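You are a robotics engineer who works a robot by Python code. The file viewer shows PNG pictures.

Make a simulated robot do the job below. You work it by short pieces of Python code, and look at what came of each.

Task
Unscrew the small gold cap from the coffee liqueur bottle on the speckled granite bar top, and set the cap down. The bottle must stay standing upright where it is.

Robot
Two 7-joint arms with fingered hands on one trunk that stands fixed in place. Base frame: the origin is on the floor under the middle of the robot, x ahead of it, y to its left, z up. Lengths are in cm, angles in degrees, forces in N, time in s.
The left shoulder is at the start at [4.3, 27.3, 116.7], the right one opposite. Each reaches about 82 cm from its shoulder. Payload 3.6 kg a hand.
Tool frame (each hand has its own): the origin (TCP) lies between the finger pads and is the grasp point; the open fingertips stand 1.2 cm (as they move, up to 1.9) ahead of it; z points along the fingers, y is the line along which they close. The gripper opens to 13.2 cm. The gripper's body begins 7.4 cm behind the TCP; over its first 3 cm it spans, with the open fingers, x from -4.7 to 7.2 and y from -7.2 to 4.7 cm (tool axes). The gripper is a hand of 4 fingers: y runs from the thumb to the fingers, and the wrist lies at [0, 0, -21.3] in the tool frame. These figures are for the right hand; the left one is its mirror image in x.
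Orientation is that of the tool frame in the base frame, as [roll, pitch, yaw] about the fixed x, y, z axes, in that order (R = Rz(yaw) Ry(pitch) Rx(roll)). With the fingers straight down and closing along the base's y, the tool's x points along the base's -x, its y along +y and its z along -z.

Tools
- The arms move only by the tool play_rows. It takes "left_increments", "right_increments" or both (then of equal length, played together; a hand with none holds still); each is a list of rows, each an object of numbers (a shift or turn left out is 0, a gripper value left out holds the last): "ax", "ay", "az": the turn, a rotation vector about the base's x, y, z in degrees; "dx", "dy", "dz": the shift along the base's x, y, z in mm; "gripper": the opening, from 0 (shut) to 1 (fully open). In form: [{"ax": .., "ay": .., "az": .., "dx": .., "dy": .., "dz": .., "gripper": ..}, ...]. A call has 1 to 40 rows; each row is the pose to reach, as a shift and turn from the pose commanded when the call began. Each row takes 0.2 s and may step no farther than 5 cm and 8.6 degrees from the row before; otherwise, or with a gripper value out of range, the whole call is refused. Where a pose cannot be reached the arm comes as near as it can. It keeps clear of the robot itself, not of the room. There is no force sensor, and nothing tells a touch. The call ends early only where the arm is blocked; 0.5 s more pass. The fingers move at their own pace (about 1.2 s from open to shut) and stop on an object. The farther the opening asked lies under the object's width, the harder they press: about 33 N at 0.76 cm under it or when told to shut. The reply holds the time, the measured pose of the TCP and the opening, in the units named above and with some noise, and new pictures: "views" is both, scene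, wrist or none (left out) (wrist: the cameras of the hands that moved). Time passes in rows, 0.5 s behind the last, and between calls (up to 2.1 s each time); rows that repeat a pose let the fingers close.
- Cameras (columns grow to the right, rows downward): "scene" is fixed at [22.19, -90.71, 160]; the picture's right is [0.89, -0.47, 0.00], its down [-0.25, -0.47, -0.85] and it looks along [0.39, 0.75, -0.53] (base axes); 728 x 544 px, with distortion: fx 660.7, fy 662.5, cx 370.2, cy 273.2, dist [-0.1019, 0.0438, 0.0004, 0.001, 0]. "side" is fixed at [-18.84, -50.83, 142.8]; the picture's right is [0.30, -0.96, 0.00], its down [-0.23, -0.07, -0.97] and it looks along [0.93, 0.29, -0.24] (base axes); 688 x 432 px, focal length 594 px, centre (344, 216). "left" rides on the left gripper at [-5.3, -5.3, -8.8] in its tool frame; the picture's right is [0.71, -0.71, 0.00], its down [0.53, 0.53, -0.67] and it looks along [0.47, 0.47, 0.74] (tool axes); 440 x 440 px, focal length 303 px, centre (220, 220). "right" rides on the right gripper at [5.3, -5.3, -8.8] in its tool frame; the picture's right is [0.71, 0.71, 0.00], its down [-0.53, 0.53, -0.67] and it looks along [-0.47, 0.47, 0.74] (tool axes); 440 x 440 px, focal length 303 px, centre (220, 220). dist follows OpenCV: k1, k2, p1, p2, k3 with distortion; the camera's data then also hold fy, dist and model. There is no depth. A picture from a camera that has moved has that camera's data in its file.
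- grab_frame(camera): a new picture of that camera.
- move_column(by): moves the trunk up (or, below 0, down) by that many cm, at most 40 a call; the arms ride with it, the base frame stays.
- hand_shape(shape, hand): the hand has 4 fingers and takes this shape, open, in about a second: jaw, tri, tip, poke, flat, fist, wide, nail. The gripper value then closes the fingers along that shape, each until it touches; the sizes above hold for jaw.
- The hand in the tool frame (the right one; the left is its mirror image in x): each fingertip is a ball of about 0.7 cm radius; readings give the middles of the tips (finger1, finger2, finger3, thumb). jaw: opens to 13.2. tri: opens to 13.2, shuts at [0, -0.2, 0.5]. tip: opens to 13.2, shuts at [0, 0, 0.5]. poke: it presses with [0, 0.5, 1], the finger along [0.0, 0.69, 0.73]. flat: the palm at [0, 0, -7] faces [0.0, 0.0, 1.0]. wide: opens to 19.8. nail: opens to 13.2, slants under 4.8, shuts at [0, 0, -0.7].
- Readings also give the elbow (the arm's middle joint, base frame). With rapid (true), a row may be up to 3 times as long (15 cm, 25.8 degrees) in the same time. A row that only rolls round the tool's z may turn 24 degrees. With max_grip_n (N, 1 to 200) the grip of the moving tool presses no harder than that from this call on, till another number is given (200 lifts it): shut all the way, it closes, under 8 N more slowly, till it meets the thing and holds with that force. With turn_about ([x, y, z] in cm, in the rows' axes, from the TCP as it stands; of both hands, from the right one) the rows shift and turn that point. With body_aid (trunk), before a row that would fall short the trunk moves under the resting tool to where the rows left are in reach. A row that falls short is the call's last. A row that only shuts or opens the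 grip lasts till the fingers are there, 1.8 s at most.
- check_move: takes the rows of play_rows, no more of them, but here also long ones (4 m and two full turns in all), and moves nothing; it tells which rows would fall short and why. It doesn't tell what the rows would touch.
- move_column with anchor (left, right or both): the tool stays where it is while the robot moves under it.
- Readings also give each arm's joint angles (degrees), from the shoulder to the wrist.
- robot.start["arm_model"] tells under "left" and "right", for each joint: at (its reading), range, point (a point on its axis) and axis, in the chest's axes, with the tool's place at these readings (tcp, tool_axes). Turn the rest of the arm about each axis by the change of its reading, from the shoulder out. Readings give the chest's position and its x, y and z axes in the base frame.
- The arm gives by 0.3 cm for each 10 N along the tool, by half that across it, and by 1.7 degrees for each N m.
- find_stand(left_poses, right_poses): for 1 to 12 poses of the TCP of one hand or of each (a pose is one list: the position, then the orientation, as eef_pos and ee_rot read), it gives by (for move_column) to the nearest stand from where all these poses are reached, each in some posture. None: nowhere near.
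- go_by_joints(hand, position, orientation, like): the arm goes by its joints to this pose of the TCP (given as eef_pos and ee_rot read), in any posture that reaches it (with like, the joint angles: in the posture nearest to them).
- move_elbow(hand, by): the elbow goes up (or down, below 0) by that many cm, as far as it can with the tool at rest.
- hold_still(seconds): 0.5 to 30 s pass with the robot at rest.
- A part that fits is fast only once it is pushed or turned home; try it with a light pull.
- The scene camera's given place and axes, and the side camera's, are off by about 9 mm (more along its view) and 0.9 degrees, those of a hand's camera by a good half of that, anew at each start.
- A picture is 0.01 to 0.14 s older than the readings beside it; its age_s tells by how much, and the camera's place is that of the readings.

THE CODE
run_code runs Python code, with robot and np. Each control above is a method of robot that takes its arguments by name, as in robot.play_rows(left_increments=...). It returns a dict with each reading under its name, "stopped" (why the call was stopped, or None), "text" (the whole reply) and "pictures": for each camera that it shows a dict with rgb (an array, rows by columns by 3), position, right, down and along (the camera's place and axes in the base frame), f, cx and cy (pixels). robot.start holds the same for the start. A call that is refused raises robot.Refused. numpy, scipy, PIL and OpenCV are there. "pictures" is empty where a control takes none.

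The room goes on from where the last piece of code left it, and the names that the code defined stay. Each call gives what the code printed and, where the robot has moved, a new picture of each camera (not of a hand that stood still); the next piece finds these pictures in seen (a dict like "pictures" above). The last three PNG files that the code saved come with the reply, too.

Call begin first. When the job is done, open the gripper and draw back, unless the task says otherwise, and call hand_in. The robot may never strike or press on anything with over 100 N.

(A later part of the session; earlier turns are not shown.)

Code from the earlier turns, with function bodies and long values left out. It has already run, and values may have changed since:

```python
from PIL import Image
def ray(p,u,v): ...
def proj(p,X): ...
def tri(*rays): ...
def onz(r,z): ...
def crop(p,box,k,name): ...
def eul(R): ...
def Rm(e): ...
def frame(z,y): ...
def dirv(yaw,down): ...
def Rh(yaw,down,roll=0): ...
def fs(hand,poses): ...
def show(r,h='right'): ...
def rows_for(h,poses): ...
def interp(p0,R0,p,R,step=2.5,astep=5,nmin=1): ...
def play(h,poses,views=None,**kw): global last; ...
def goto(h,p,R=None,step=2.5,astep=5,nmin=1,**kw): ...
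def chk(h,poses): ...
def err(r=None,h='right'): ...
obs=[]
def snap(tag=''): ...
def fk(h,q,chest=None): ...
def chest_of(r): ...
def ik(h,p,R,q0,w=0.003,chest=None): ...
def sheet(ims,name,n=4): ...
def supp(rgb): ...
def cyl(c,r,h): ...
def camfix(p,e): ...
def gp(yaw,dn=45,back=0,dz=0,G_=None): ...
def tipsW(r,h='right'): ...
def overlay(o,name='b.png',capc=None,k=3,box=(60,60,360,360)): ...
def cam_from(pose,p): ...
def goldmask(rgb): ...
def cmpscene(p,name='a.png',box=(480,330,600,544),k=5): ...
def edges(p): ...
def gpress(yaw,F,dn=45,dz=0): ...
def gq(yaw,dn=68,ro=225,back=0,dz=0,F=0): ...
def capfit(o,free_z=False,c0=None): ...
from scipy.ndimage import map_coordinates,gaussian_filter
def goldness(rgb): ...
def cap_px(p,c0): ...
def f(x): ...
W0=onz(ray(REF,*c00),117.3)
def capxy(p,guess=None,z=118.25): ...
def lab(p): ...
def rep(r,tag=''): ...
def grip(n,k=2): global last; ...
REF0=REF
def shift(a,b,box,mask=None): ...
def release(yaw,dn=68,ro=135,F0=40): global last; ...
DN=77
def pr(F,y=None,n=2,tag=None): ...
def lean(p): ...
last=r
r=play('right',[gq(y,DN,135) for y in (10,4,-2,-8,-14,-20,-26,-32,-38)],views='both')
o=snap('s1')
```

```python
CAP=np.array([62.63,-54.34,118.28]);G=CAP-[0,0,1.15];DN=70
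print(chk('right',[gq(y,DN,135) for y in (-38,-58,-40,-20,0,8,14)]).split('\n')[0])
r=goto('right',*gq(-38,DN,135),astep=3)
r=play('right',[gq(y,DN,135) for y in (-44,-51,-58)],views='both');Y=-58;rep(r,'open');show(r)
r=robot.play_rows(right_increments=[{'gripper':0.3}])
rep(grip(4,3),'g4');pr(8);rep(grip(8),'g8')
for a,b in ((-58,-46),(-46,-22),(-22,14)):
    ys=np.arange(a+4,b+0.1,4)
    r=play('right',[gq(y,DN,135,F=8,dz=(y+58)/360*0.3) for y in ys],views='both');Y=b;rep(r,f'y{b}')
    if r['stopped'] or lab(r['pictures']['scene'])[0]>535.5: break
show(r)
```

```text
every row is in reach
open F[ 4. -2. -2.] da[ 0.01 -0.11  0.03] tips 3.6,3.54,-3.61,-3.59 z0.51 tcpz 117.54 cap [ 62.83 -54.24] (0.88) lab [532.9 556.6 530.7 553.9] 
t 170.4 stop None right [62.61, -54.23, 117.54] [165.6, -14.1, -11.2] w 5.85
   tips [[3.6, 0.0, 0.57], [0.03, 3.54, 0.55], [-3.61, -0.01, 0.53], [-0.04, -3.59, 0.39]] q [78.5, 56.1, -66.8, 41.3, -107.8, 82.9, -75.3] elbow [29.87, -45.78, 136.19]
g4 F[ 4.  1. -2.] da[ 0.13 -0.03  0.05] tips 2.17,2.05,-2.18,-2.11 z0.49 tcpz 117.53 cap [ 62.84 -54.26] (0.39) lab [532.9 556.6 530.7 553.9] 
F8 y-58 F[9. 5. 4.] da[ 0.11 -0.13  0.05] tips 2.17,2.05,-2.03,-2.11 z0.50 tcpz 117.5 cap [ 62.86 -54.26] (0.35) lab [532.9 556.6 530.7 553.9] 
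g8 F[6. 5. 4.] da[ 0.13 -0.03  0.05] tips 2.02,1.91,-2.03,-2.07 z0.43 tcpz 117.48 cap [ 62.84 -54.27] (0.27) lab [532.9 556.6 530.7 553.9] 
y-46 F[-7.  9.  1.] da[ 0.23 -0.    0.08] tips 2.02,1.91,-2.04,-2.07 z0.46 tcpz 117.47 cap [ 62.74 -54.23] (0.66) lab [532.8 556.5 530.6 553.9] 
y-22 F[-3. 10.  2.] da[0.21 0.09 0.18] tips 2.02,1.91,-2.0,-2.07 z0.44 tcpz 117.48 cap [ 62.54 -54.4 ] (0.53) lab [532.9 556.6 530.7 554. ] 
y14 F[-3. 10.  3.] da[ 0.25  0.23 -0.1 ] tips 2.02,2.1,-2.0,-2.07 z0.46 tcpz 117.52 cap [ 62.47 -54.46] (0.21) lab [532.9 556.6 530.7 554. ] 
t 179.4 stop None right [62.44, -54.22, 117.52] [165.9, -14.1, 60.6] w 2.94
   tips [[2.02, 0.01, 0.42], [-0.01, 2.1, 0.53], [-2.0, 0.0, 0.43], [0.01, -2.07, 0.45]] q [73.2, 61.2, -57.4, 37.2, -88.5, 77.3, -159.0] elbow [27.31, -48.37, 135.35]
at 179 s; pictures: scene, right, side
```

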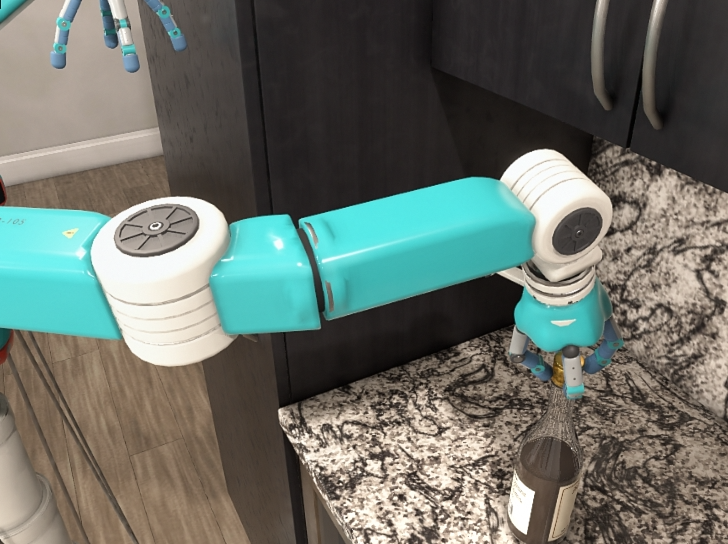

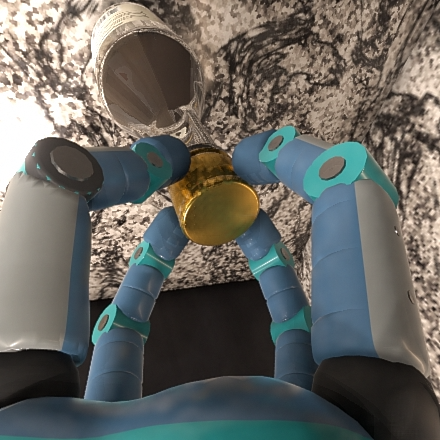

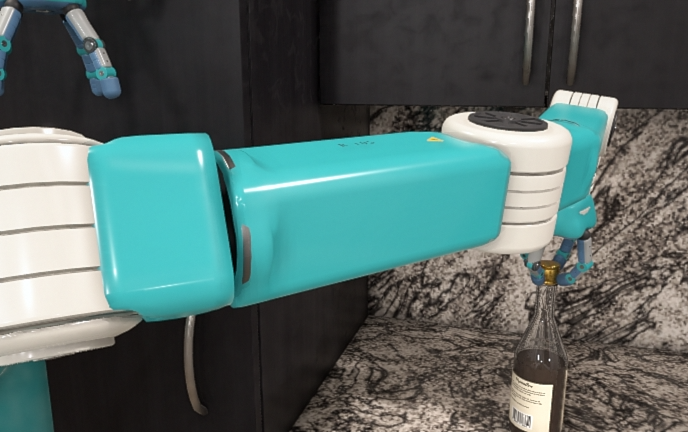

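```python
total=107
def capv(p):
    c,_,e=cap_px(p,(568.2,358.5));return c.round(2),round(e,2)
print('before',capv(obs[-1]['pics']['scene']))
def unwind():
    global Y,last
    grip(3)
    r=robot.play_rows(right_increments=[{'gripper':g} for g in (0.25,0.3,0.37,0.45)]);last=r
    r=play('right',[gq(y,DN,135) for y in (14,7,0,-7,-14,-22,-30,-38)],views='both');Y=-38
    print('total',total,'cap px',capv(r['pictures']['scene']),'lab',lab(r['pictures']['scene']));return r
def stroke():
    global Y,total
    r=play('right',[gq(y,DN,135) for y in (-44,-51,-58)]);Y=-58
    robot.play_rows(right_increments=[{'gripper':0.3}])
    grip(4,3);goto('right',*gq(Y,DN,135,F=8),nmin=2);rep(grip(8),'g8')
    r=play('right',[gq(y,DN,135,F=8,dz=(y+58)/360*0.3) for y in np.arange(-54,14.1,4)],views='both');Y=14;total+=72;rep(r,'end');return r
for i in range(2):
    r=unwind();r=stroke()
    if r['stopped'] or abs(lab(r['pictures']['scene'])[0]-532.9)>2: break
r=unwind();cmpscene(r['pictures']['scene'],box=(485,330,605,544))
```

```text
before (array([568.69, 359.37]), np.float64(0.38))
total 107 cap px (array([568.88, 358.81]), np.float64(0.33)) lab [533.  556.6 530.7 554. ]
g8 F[-3.  4.  4.] da[ 0.2  -0.15  0.08] tips 2.01,1.97,-2.02,-2.1 z0.47 tcpz 117.51 cap [ 62.97 -54.15] (0.36) lab [533.  556.6 530.7 554. ] 
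end F[-11.   7.   5.] da[ 0.02  0.03 -0.17] tips 2.01,1.97,-2.02,-2.1 z0.47 tcpz 117.62 cap [ 62.55 -54.32] (0.21) lab [533.  556.6 530.8 554.1] 
total 179 cap px (array([568.81, 358.08]), np.float64(0.34)) lab [533.3 556.8 530.9 554.2]
g8 F[ 2. 11.  7.] da[ 0.09 -0.23  0.35] tips 2.12,1.91,-1.98,-2.07 z0.50 tcpz 117.6 cap [ 63.07 -54.04] (0.37) lab [533.3 556.8 530.9 554.2] 
end F[6. 3. 8.] da[ 0.29  0.1  -0.22] tips 2.12,1.91,-1.98,-2.07 z0.50 tcpz 117.63 cap [ 62.72 -54.2 ] (0.22) lab [533.3 556.8 530.9 554.2] 
total 251 cap px (array([568.73, 357.31]), np.float64(0.34)) lab [533.4 556.9 531.  554.3]
at 212 s; pictures: scene, right, side, a.png
```

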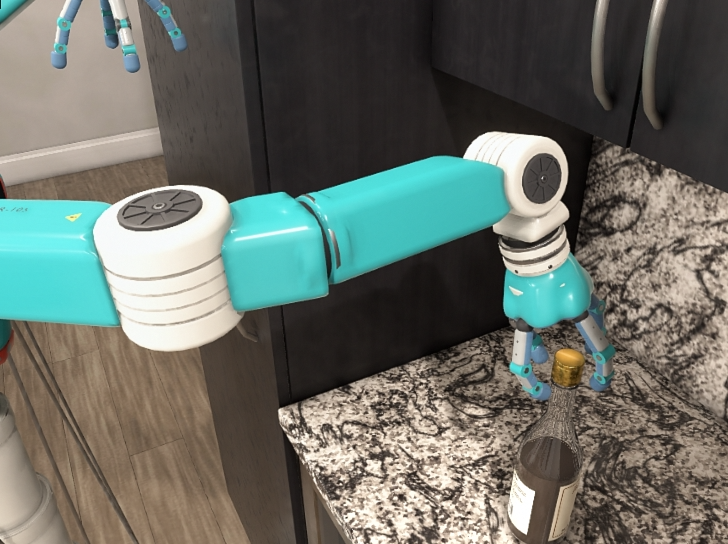

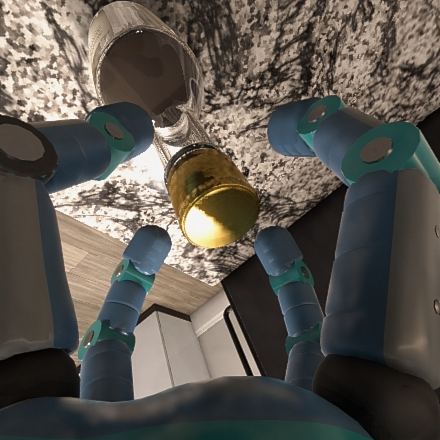

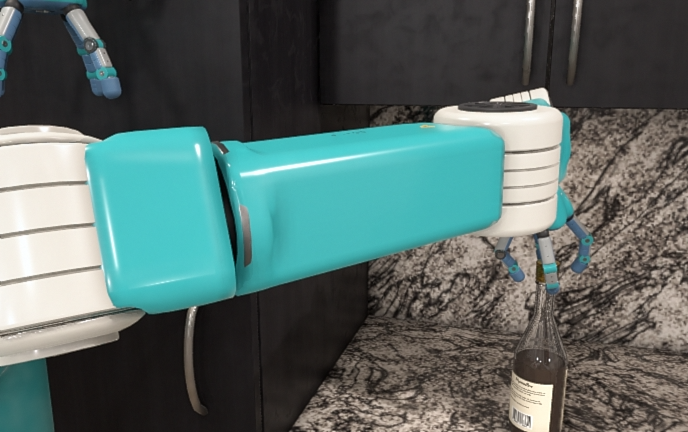

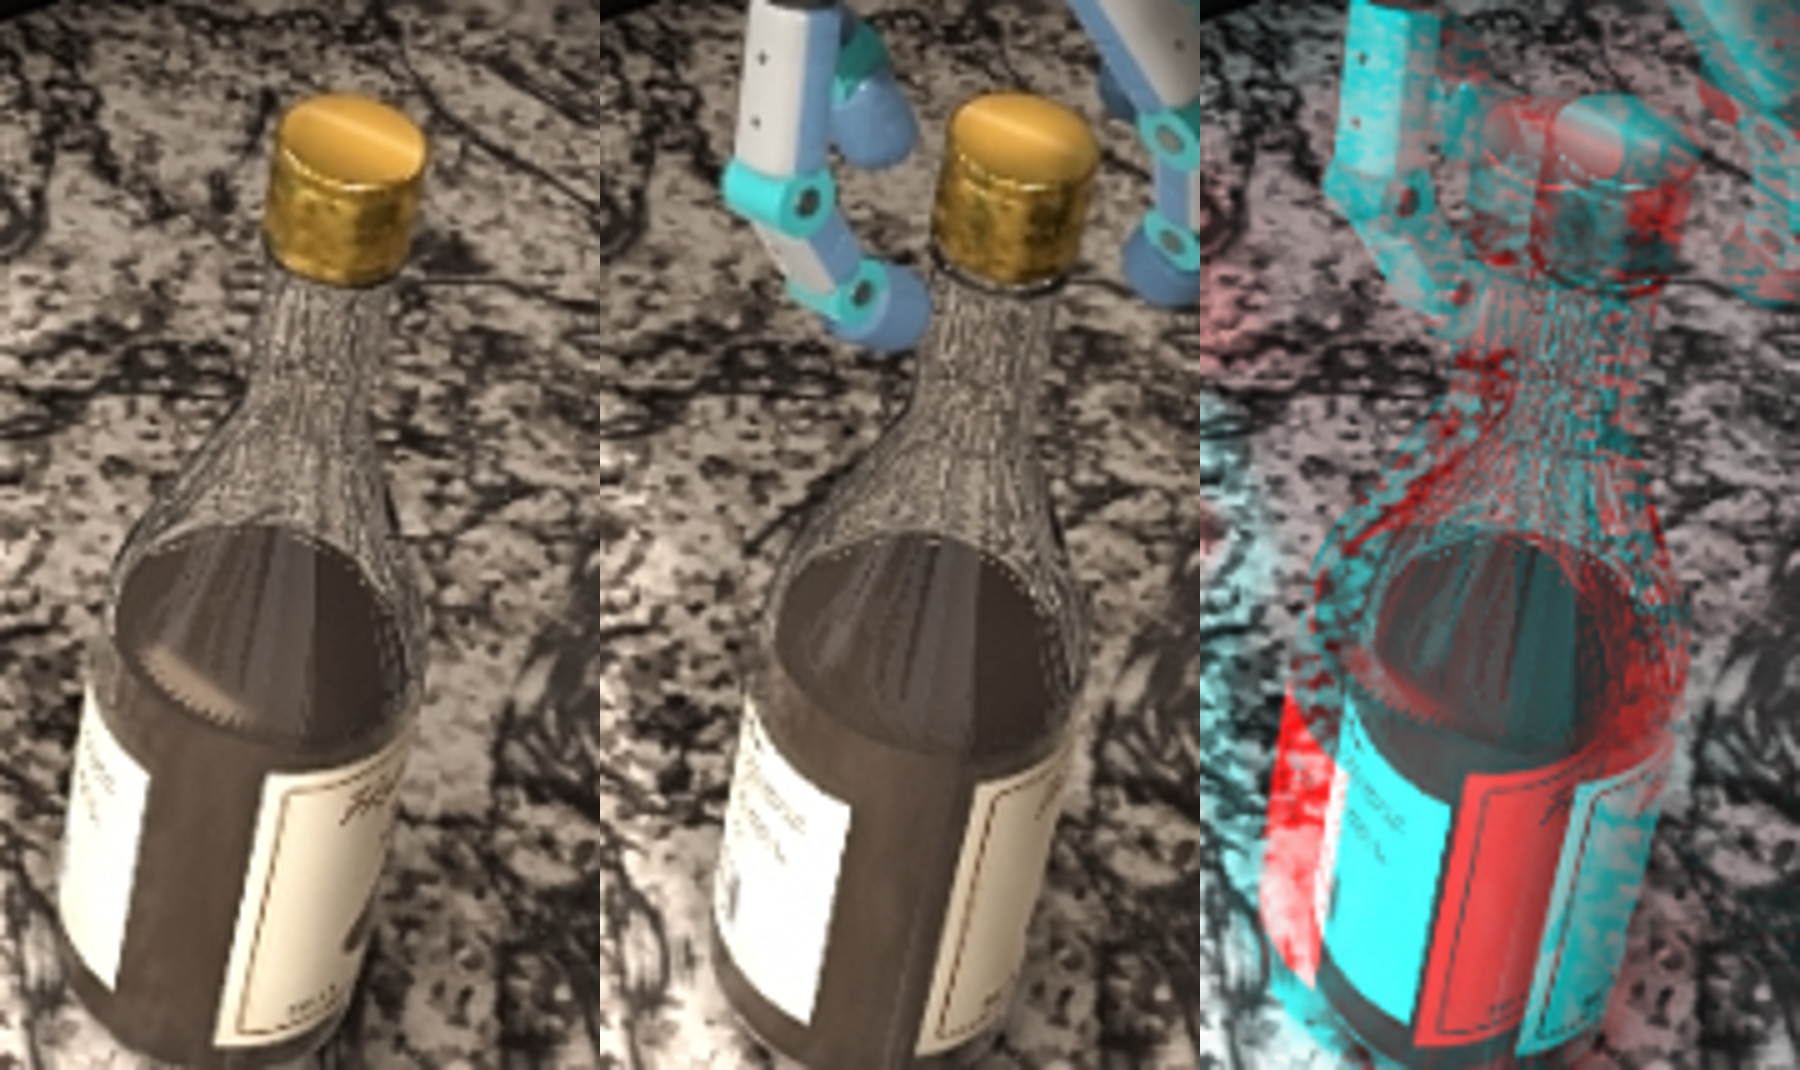

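```python
def stroke2():
    global Y,total,G,last
    G=np.array([62.62,-54.33,118.25+total/360*0.45-1.2])
    r=play('right',[gq(y,DN,135) for y in (-44,-51,-58)]);Y=-58
    robot.play_rows(right_increments=[{'gripper':0.3}])
    grip(4,3);goto('right',*gq(Y,DN,135,F=4),nmin=2);rep(grip(6),'g6')
    r=play('right',[gq(y,DN,135,F=4,dz=(y+58)/360*0.45) for y in np.arange(-54,14.1,4)],views='both');Y=14;total+=72;rep(r,'end')
    G=G+[0,0,0.09]
    a=grip(1.5);sa=robot.grab_frame(camera='side')['pictures']['side']
    b=goto('right',*gq(Y,DN,135,dz=0.35),nmin=4,views='both');rep(b,'pull');sb=robot.grab_frame(camera='side')['pictures']['side']
    print('scene label shift',shift(a['pictures']['scene']['rgb'],b['pictures']['scene']['rgb'],(520,478,572,496)),'side label',shift(sa['rgb'],sb['rgb'],(514,372,560,392)),'side cap',shift(sa['rgb'],sb['rgb'],(541,258,557,270)),'wrist cap',shift(a['pictures']['right']['rgb'],b['pictures']['right']['rgb'],(200,225,240,255)))
    ims=[np.array(Image.fromarray(p['rgb']).crop(bx).resize((600,600),Image.BICUBIC)) for p,bx in ((a['pictures']['right'],(145,115,295,265)),(b['pictures']['right'],(145,115,295,265)),(sa,(518,245,578,305)),(sb,(518,245,578,305)))]
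    sheet(ims,'a.png',2)
stroke2();print(total)
```

```text
g6 F[-4.  5.  1.] da[ 0.18 -0.24 -0.02] tips 2.07,1.97,-2.16,-2.12 z0.49 tcpz 117.78 cap [ 63.1  -54.02] (0.32) lab [533.5 557.  531.  554.4] 
end F[-6.  3.  2.] da[0.03 0.24 0.08] tips 2.07,1.97,-2.16,-2.12 z0.49 tcpz 117.88 cap [ 62.61 -54.28] (0.17) lab [] 
pull F[-3.  5. -2.] da[-0.11  0.21 -0.05] tips 2.14,2.18,-2.05,-2.18 z0.61 tcpz 118.23 cap [ 62.54 -54.31] (0.21) lab [] 
scene label shift [-0.17 -0.13] side label [-0.11 -0.02] side cap [-0.43  0.02] wrist cap [-0.32 -1.98]
323
at 224 s; pictures: scene, right, side, a.png
```

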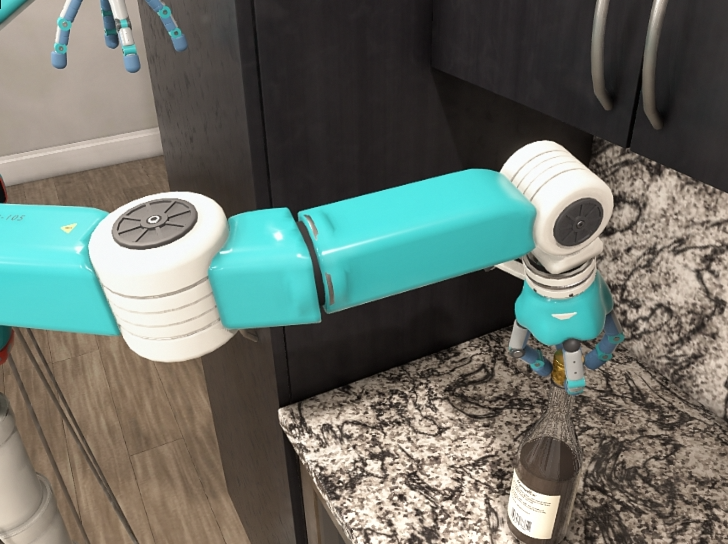

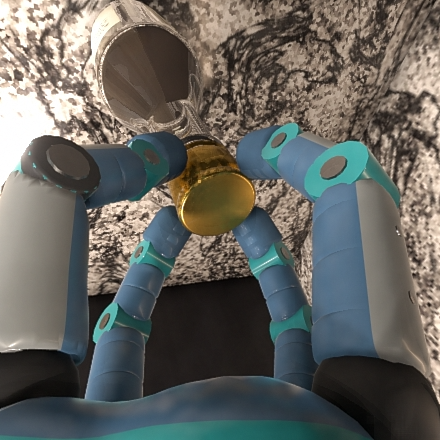

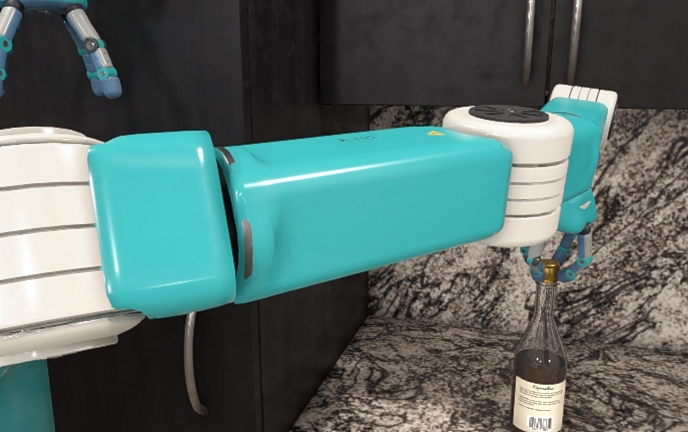

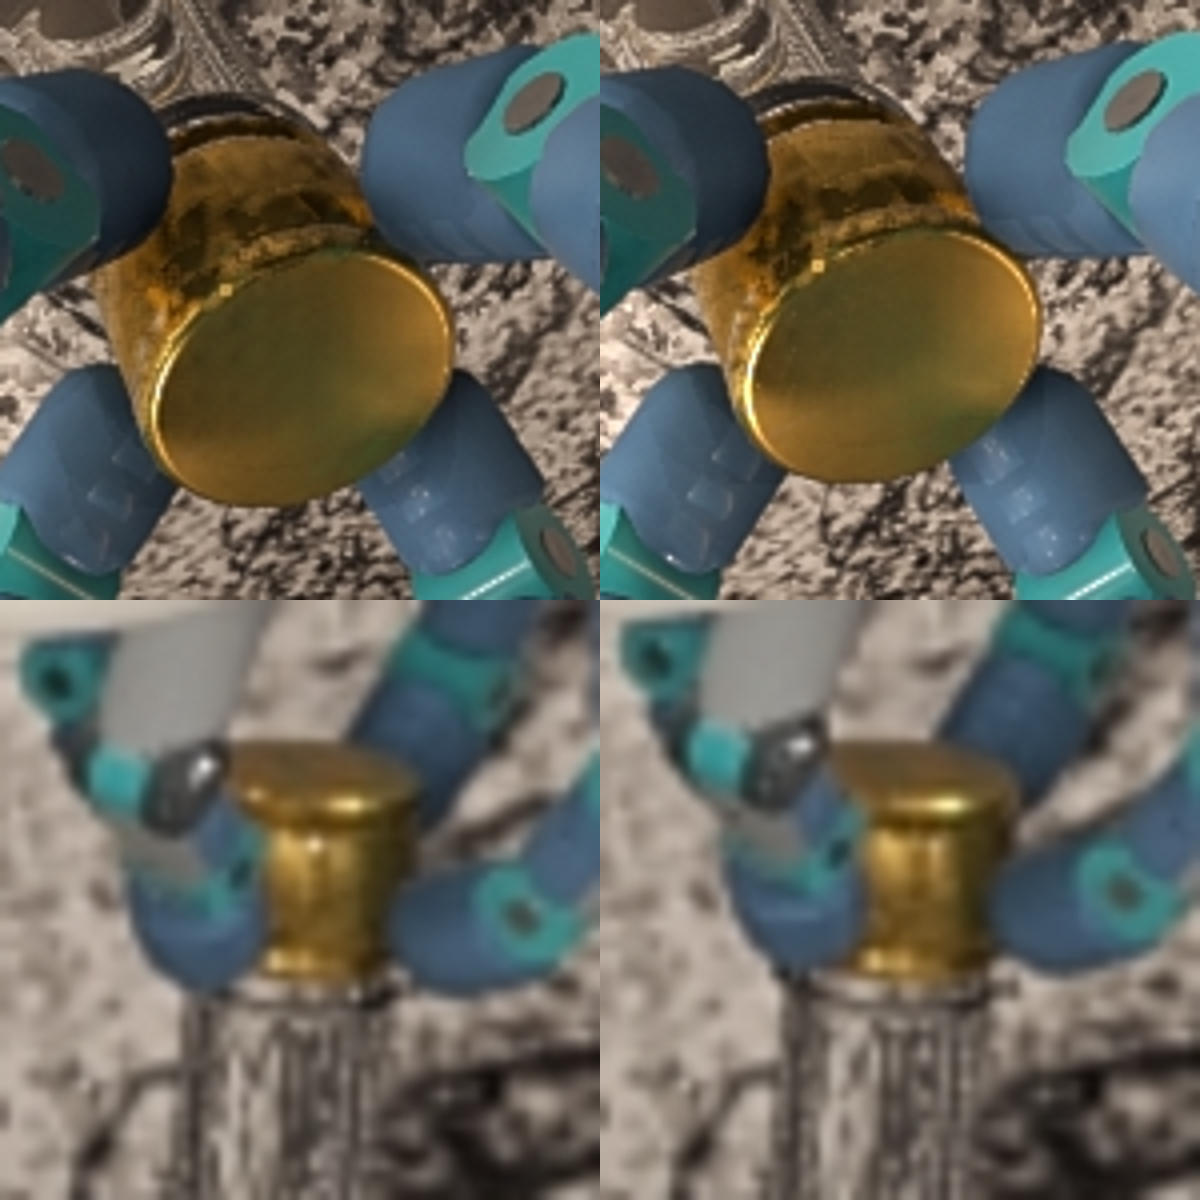

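```python
def profile(p,xy,rad=3.6):
    c=W0[:2]+np.array(xy)-[61.62,-53.33];phi=np.arange(-205,-68,0.5);g=p['rgb'].astype(float).mean(2);pr_=[]
    for z in (98,98.5,99,99.5):
        uv=proj(p,np.stack([c[0]+rad*np.cos(np.radians(phi)),c[1]+rad*np.sin(np.radians(phi)),0*phi+z],1))
        pr_.append(map_coordinates(g,[uv[:,1],uv[:,0]],order=1))
    s=np.mean(pr_,0);k=np.nonzero((s[:-1]-120)*(s[1:]-120)<0)[0]
    return [(round(float(phi[i]+0.5*(120-s[i])/(s[i+1]-s[i])),1),'up' if s[i+1]>s[i] else 'dn') for i in k]
print('start',profile(REF0,(61.62,-53.33)))
print('s1',profile([o for o in obs if o['tag']=='s1'][0]['pics']['scene'],(62.64,-54.3)))
print('now',profile(last['pictures']['scene'],(62.6,-54.3)))
G=G+[0,0,0.3]
r=goto('right',*gq(14,DN,135),nmin=1);rep(grip(6),'g6')
for b in (6,-2,-10):
    r=play('right',[gq(y,DN,135) for y in (b+4,b)],views='both');Y=b;rep(r,f'y{b}');print(profile(r['pictures']['scene'],(62.6,-54.3)))
```

```text
start [(-162.5, 'dn'), (-123.1, 'up')]
s1 [(-148.2, 'dn'), (-107.1, 'up')]
now [(-100.6, 'dn')]
g6 F[-2. -0. -8.] da[-0.15  0.34  0.07] tips 2.1,1.99,-2.01,-2.14 z0.49 tcpz 118.02 cap [ 62.56 -54.32] (0.17) lab [] 
y6 F[-0.  0. -8.] da[-0.04  0.44  0.1 ] tips 2.1,1.99,-2.01,-2.14 z0.49 tcpz 118.01 cap [ 62.92 -53.85] (0.15) lab [] 
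[(-107.7, 'dn')]
y-2 F[-2.  2. -8.] da[-0.25  0.16 -0.1 ] tips 2.1,1.99,-2.01,-2.14 z0.49 tcpz 118.01 cap [ 62.91 -54.29] (0.22) lab [] 
[(-119.2, 'dn')]
y-10 F[-9. -1. -1.] da[ 0.08  0.43 -0.  ] tips 2.1,1.99,-2.01,-2.14 z0.49 tcpz 118.24 cap [ 62.78 -54.24] (0.68) lab [] 
[(-124.6, 'dn'), (-75.6, 'up'), (-72.2, 'dn')]
at 228 s; pictures: scene, right, side
```

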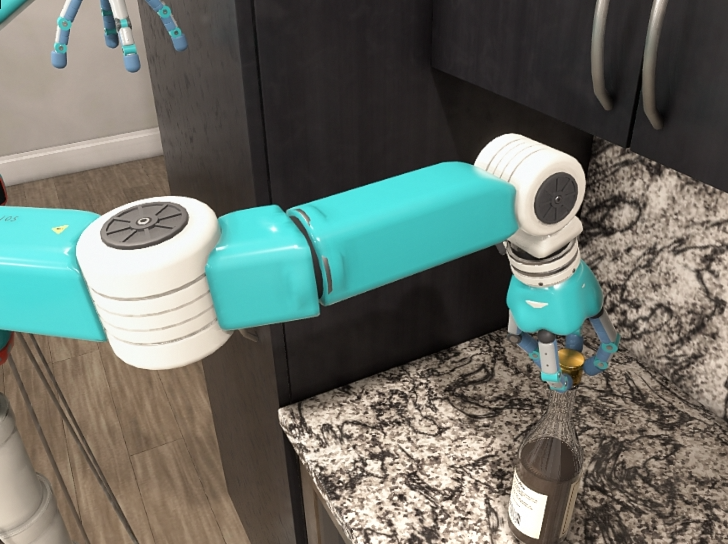

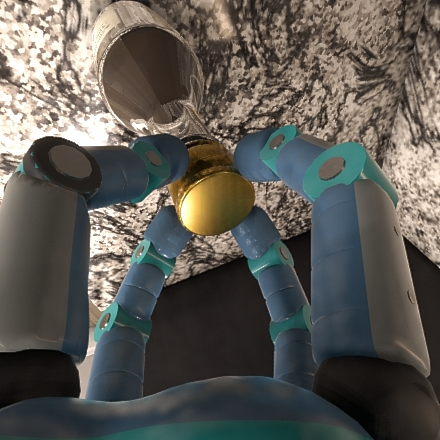

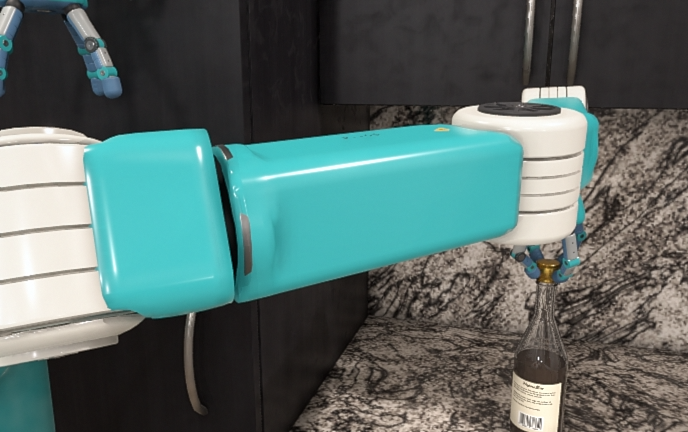

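```python
Ga=G.copy();Gb=np.array([61.61,-53.33,G[2]-0.05])
def lean0(p):
    return dict(liq=shift(REF0['rgb'],p['rgb'],(514,432,560,444)).tolist(),top=shift(REF0['rgb'],p['rgb'],(507,476,559,492)).tolist(),bot=shift(REF0['rgb'],p['rgb'],(500,518,545,541)).tolist())
ys=np.linspace(-10,-48,13)[1:];ts=np.linspace(0,1,13)[1:]
for k in range(0,12,4):
    ps=[]
    for y,t in zip(ys[k:k+4],ts[k:k+4]):
        G=Ga+(Gb-Ga)*t;ps.append(gq(y,DN,135))
    r=play('right',ps,views='both');Y=ys[k+3];CAP[:2]=G[:2];rep(r,f'y{Y:.0f}');print(profile(r['pictures']['scene'],G[:2]))
print(lean0(r['pictures']['scene']))
REF=REF0;cmpscene(r['pictures']['scene'])
```

```text
y-23 F[-6. -8.  1.] da[-0.09  0.28  0.09] tips 2.1,1.99,-2.01,-2.14 z0.49 tcpz 118.25 cap [ 62.41 -53.86] (0.51) lab [535.7 559.1 533.6 556.5] 
[(-136.0, 'dn'), (-92.1, 'up'), (-84.1, 'dn'), (-80.1, 'up')]
y-35 F[-5. -1. -0.] da[ 0.17 -0.18 -0.02] tips 2.1,1.99,-2.01,-2.14 z0.49 tcpz 118.2 cap [ 62.05 -53.33] (0.34) lab [523.6 547.  521.6 544.6] 
[(-149.5, 'dn'), (-108.4, 'up')]
y-48 F[1. 6. 0.] da[-0.26  0.1  -0.15] tips 2.1,1.99,-2.01,-2.14 z0.49 tcpz 118.2 cap [ 61.96 -53.01] (0.32) lab [514.7 537.3 512.8 535.1] 
[(-201.4, 'up'), (-157.8, 'dn'), (-118.2, 'up')]
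{'liq': [0.39, 1.51], 'top': [1.67, 1.98], 'bot': [2.11, 4.86]}
at 233 s; pictures: scene, right, side, a.png
```

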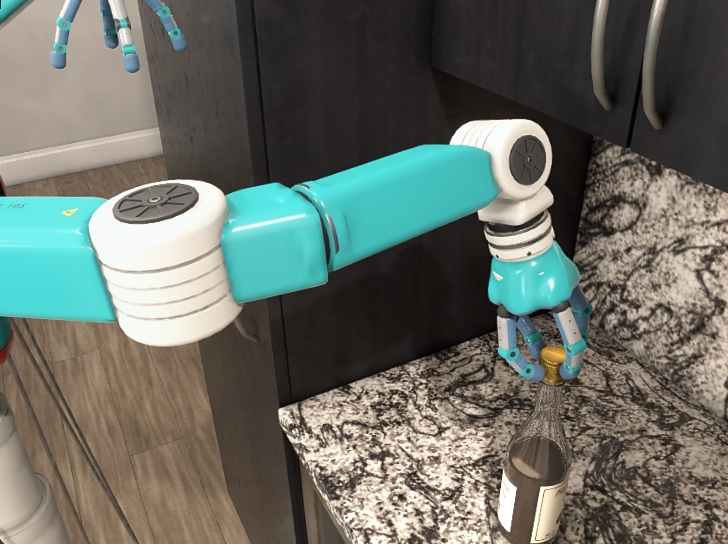

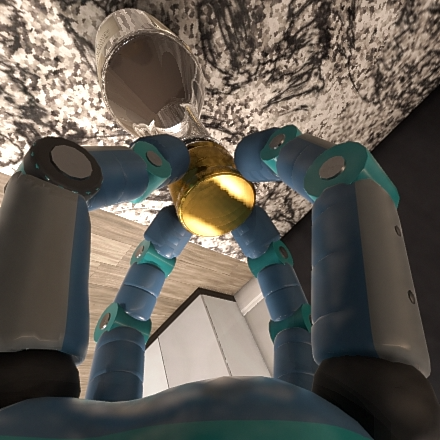

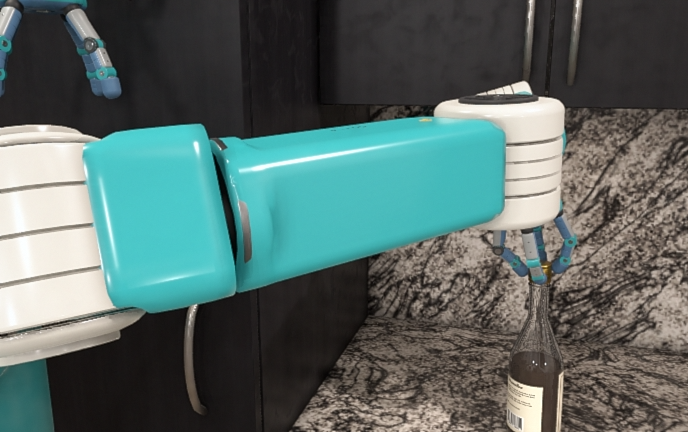

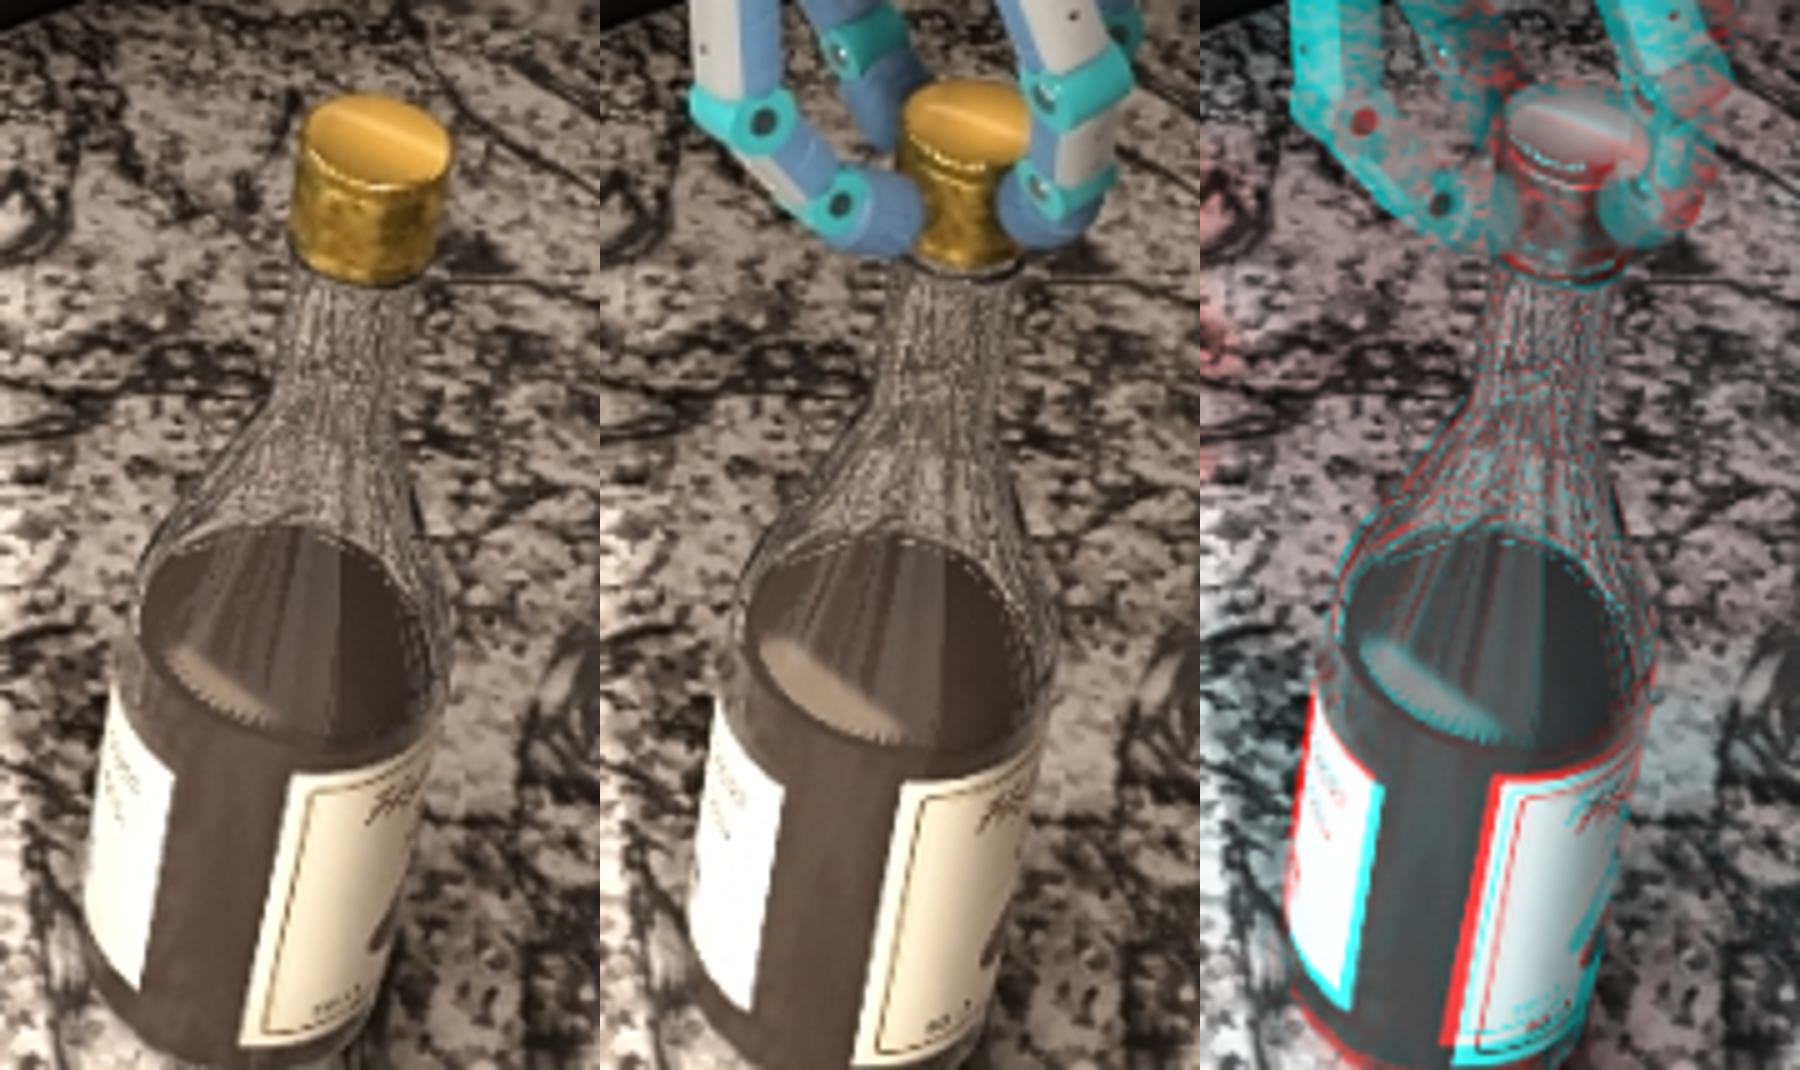

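```python
G=G+[-0.35,-0.55,-0.12]
r=goto('right',*gq(Y,DN,135),nmin=4,views='both');rep(r,'flat');print(lean0(r['pictures']['scene']))
r=grip(2);print(lean0(r['pictures']['scene']))
r=robot.play_rows(right_increments=[{'gripper':g} for g in (0.25,0.3,0.37,0.45)],views='both');last=r;print(lean0(r['pictures']['scene']))
r=play('right',[gq(y,DN,135) for y in (-43,-38)]);Y=-38
CAP=np.array([G[0],G[1],118.6]);o=snap('s2');print(capfit(o),capfit(o,True),capxy(o['pics']['scene'],z=118.6),lean0(o['pics']['scene']),profile(o['pics']['scene'],G[:2]))
cmpscene(o['pics']['scene'])
```

```text
flat F[-10.   1.   4.] da[-0.16 -0.   -0.12] tips 2.1,1.99,-2.01,-2.14 z0.49 tcpz 118.19 cap [ 61.58 -53.56] (0.33) lab [514.8 537.4 512.8 535.3] 
{'liq': [0.59, 3.93], 'top': [1.59, 5.0], 'bot': [1.95, 5.92]}
{'liq': [0.78, 4.12], 'top': [1.71, 5.25], 'bot': [1.99, 6.02]}
{'liq': [1.43, 4.63], 'top': [2.22, 5.73], 'bot': [2.13, 5.75]}
(array([ 61.43, -54.16, 118.6 ]), np.float64(1.21)) (array([ 61.4 , -54.41, 118.26]), np.float64(0.63)) (array([ 61.23735951, -54.02093365]), np.float64(0.19922645211293555)) {'liq': [1.43, 4.6], 'top': [2.21, 5.73], 'bot': [2.13, 5.74]} [(-204.0, 'up'), (-159.0, 'dn'), (-119.5, 'up')]
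at 238 s; pictures: scene, right, side, a.png
```

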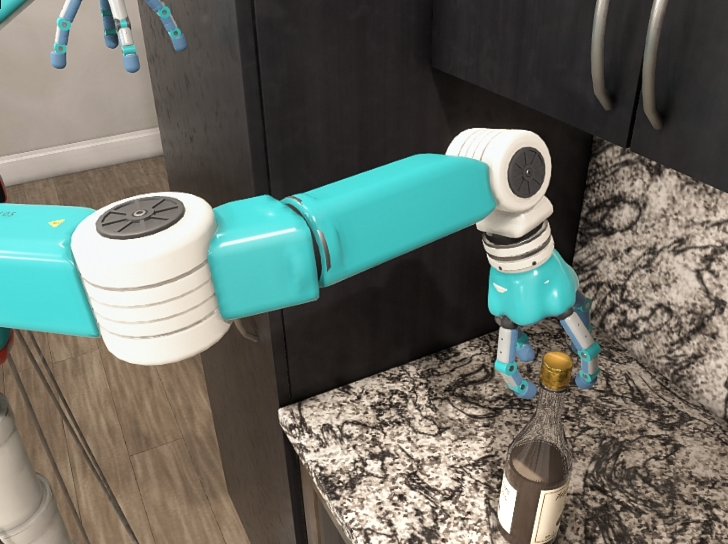

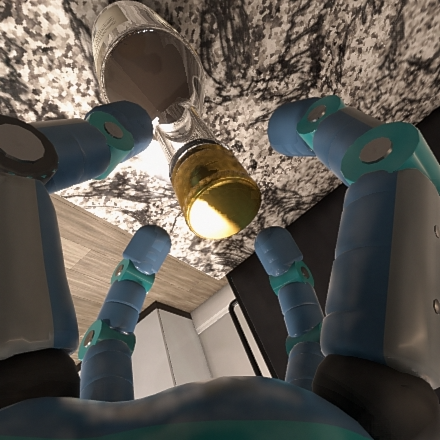

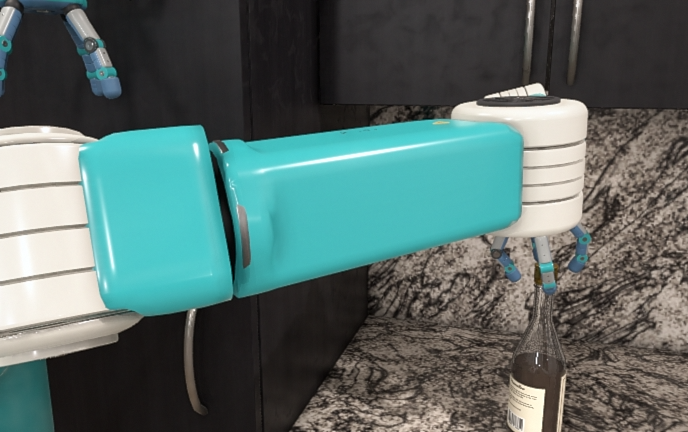

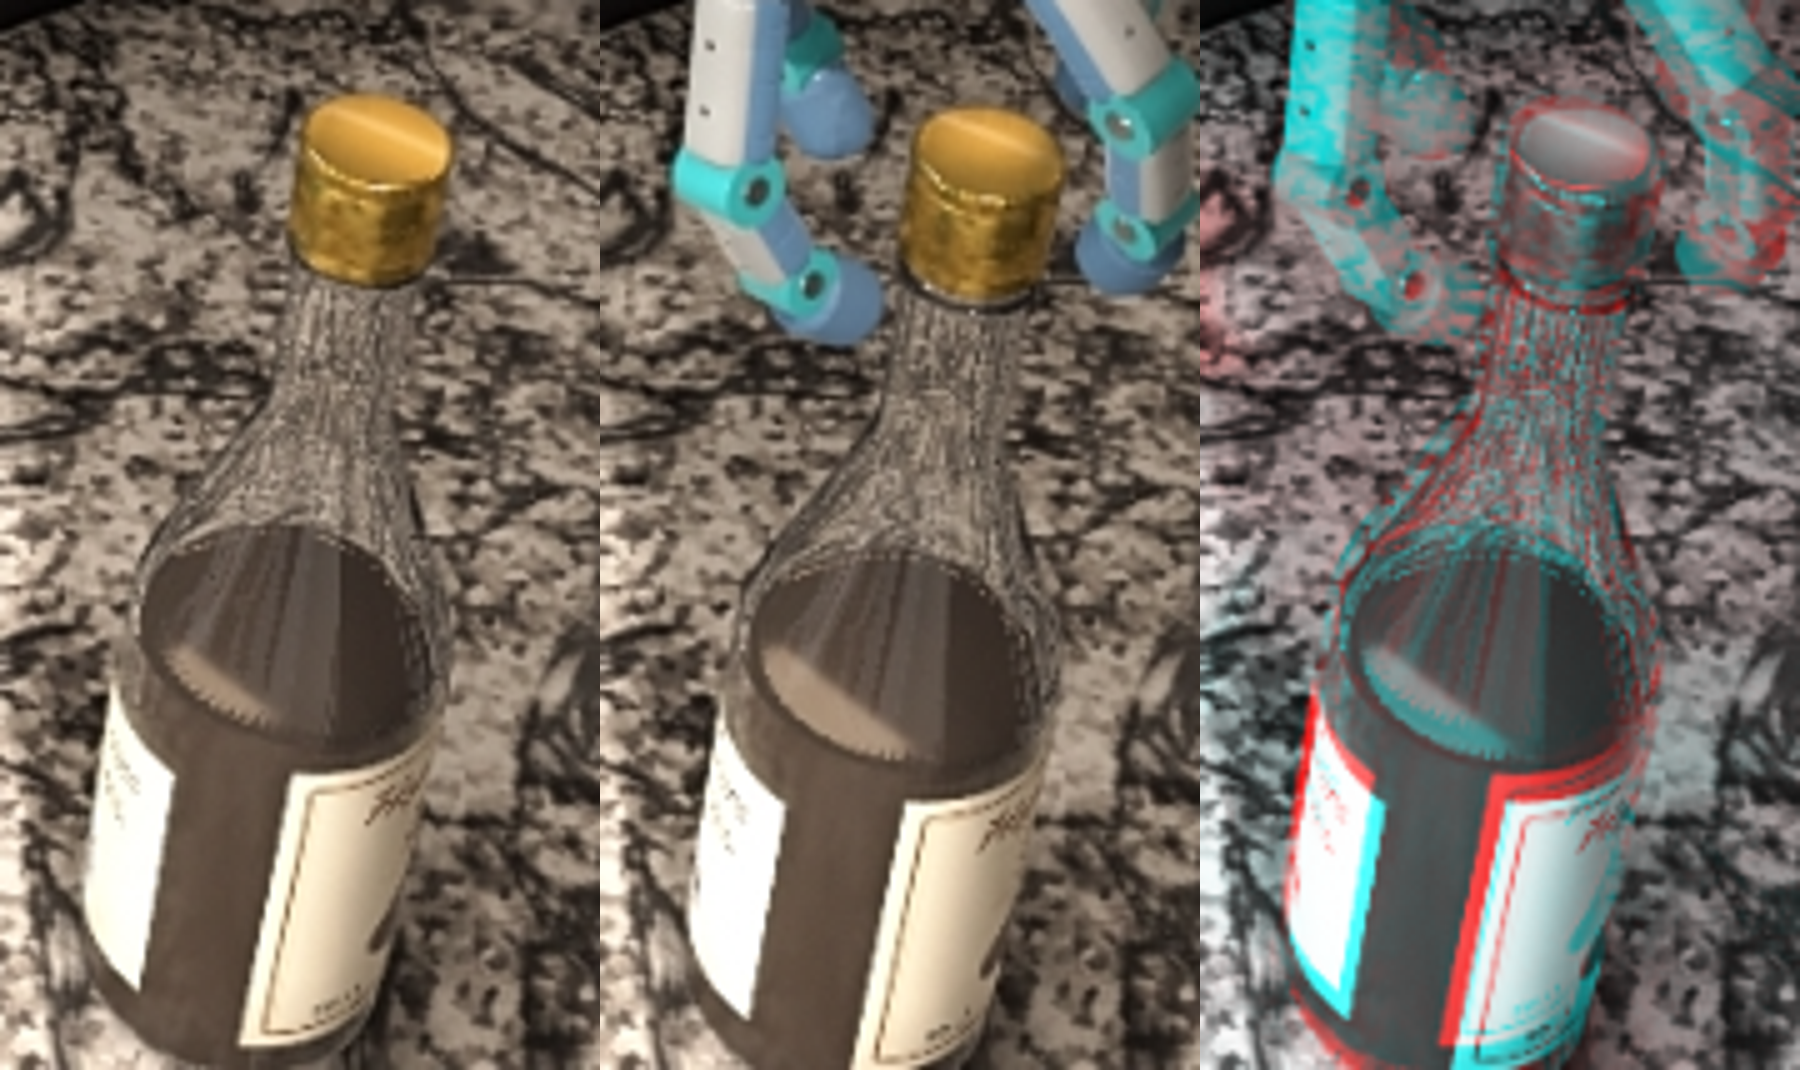

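```python
BXY=np.array([61.33,-54.07]);total=276
def ang(r):
    e=[a for a,k in profile(r['pictures']['scene'],BXY) if k=='dn' and a>-190];return e[0]+162.5 if e else None
def stroke3(F=13):
    global Y,total,G,last,CAP
    top=118.25+total/360*0.43;CAP=np.r_[BXY,top];G=CAP-[0,0,1.15]
    r=play('right',[gq(y,DN,135) for y in (-44,-51,-58)]);Y=-58
    robot.play_rows(right_increments=[{'gripper':0.3}])
    grip(4,3);goto('right',*gq(Y,DN,135,F=F*0.6),nmin=2);grip(9);r=pr(F);a0=ang(r)
    for b in (-34,-10,14):
        r=play('right',[gq(y,DN,135,F=F,dz=(y+58)/360*0.43) for y in np.arange(b-20,b+0.1,4)],views='both');Y=b;total+=24;rep(r,f'y{b} ang {ang(r)}')
        if r['stopped'] or abs(ang(r)-a0)>5: print('bottle turned');break
    G=G+[0,0,(Y+58)/360*0.43]
    return r
def pull(dz=0.35,g=1.5):
    goto('right',*gq(Y,DN,135,F=5),nmin=2)
    a=grip(g);sa=robot.grab_frame(camera='side')['pictures']['side']
    b=goto('right',*gq(Y,DN,135,dz=dz-0.1),nmin=4,views='both');rep(b,'pull');sb=robot.grab_frame(camera='side')['pictures']['side']
    print('scene label shift',shift(a['pictures']['scene']['rgb'],b['pictures']['scene']['rgb'],(510,480,562,498)),'side cap',shift(sa['rgb'],sb['rgb'],(539,258,555,270)),'wrist cap',shift(a['pictures']['right']['rgb'],b['pictures']['right']['rgb'],(190,190,245,250)))
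    ims=[np.array(Image.fromarray(p['rgb']).crop(bx).resize((500,500),Image.BICUBIC)) for p,bx in ((a['pictures']['right'],(145,115,295,265)),(b['pictures']['right'],(145,115,295,265)),(sa,(516,245,576,305)),(sb,(516,245,576,305)))]
    sheet(ims,'a.png',2)
r=stroke3();print(total);pull()
```

```text
F13 y-58 F[-7. 11.  7.] da[0.05 0.09 0.13] tips 2.06,2.06,-2.02,-1.96 z0.48 tcpz 117.79 cap [ 61.56 -53.88] (0.15) lab [515.5 538.3 513.4 535.7] 
y-34 ang 0.8000000000000114 F[-9.  6.  6.] da[-0.02 -0.21  0.  ] tips 1.94,2.08,-2.02,-1.96 z0.46 tcpz 117.77 cap [ 61.43 -53.66] (0.56) lab [515.7 538.5 513.6 536. ] 
y-10 ang 1.0999999999999943 F[-7. -0. 11.] da[-0.07 -0.18 -0.02] tips 1.94,2.08,-2.02,-1.96 z0.46 tcpz 117.94 cap [ 61.54 -53.89] (0.54) lab [515.8 538.7 513.7 536.2] 
y14 ang 2.0 F[-0.  6.  5.] da[-0.16 -0.09 -0.22] tips 1.94,2.08,-2.02,-1.96 z0.46 tcpz 117.76 cap [ 61.5  -53.77] (0.19) lab [516.2 539.2 514.  536.5] 
348
pull F[-7. 13.  2.] da[-0.12 -0.01 -0.3 ] tips 2.16,2.16,-2.09,-2.26 z0.53 tcpz 118.31 cap [ 61.74 -53.51] (0.19) lab [516.3 539.2 514.1 536.6] 
scene label shift [ 0.01 -0.  ] side cap [-0.27 -2.17] wrist cap [-0.33 -1.36]
at 252 s; pictures: scene, right, side, a.png
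```

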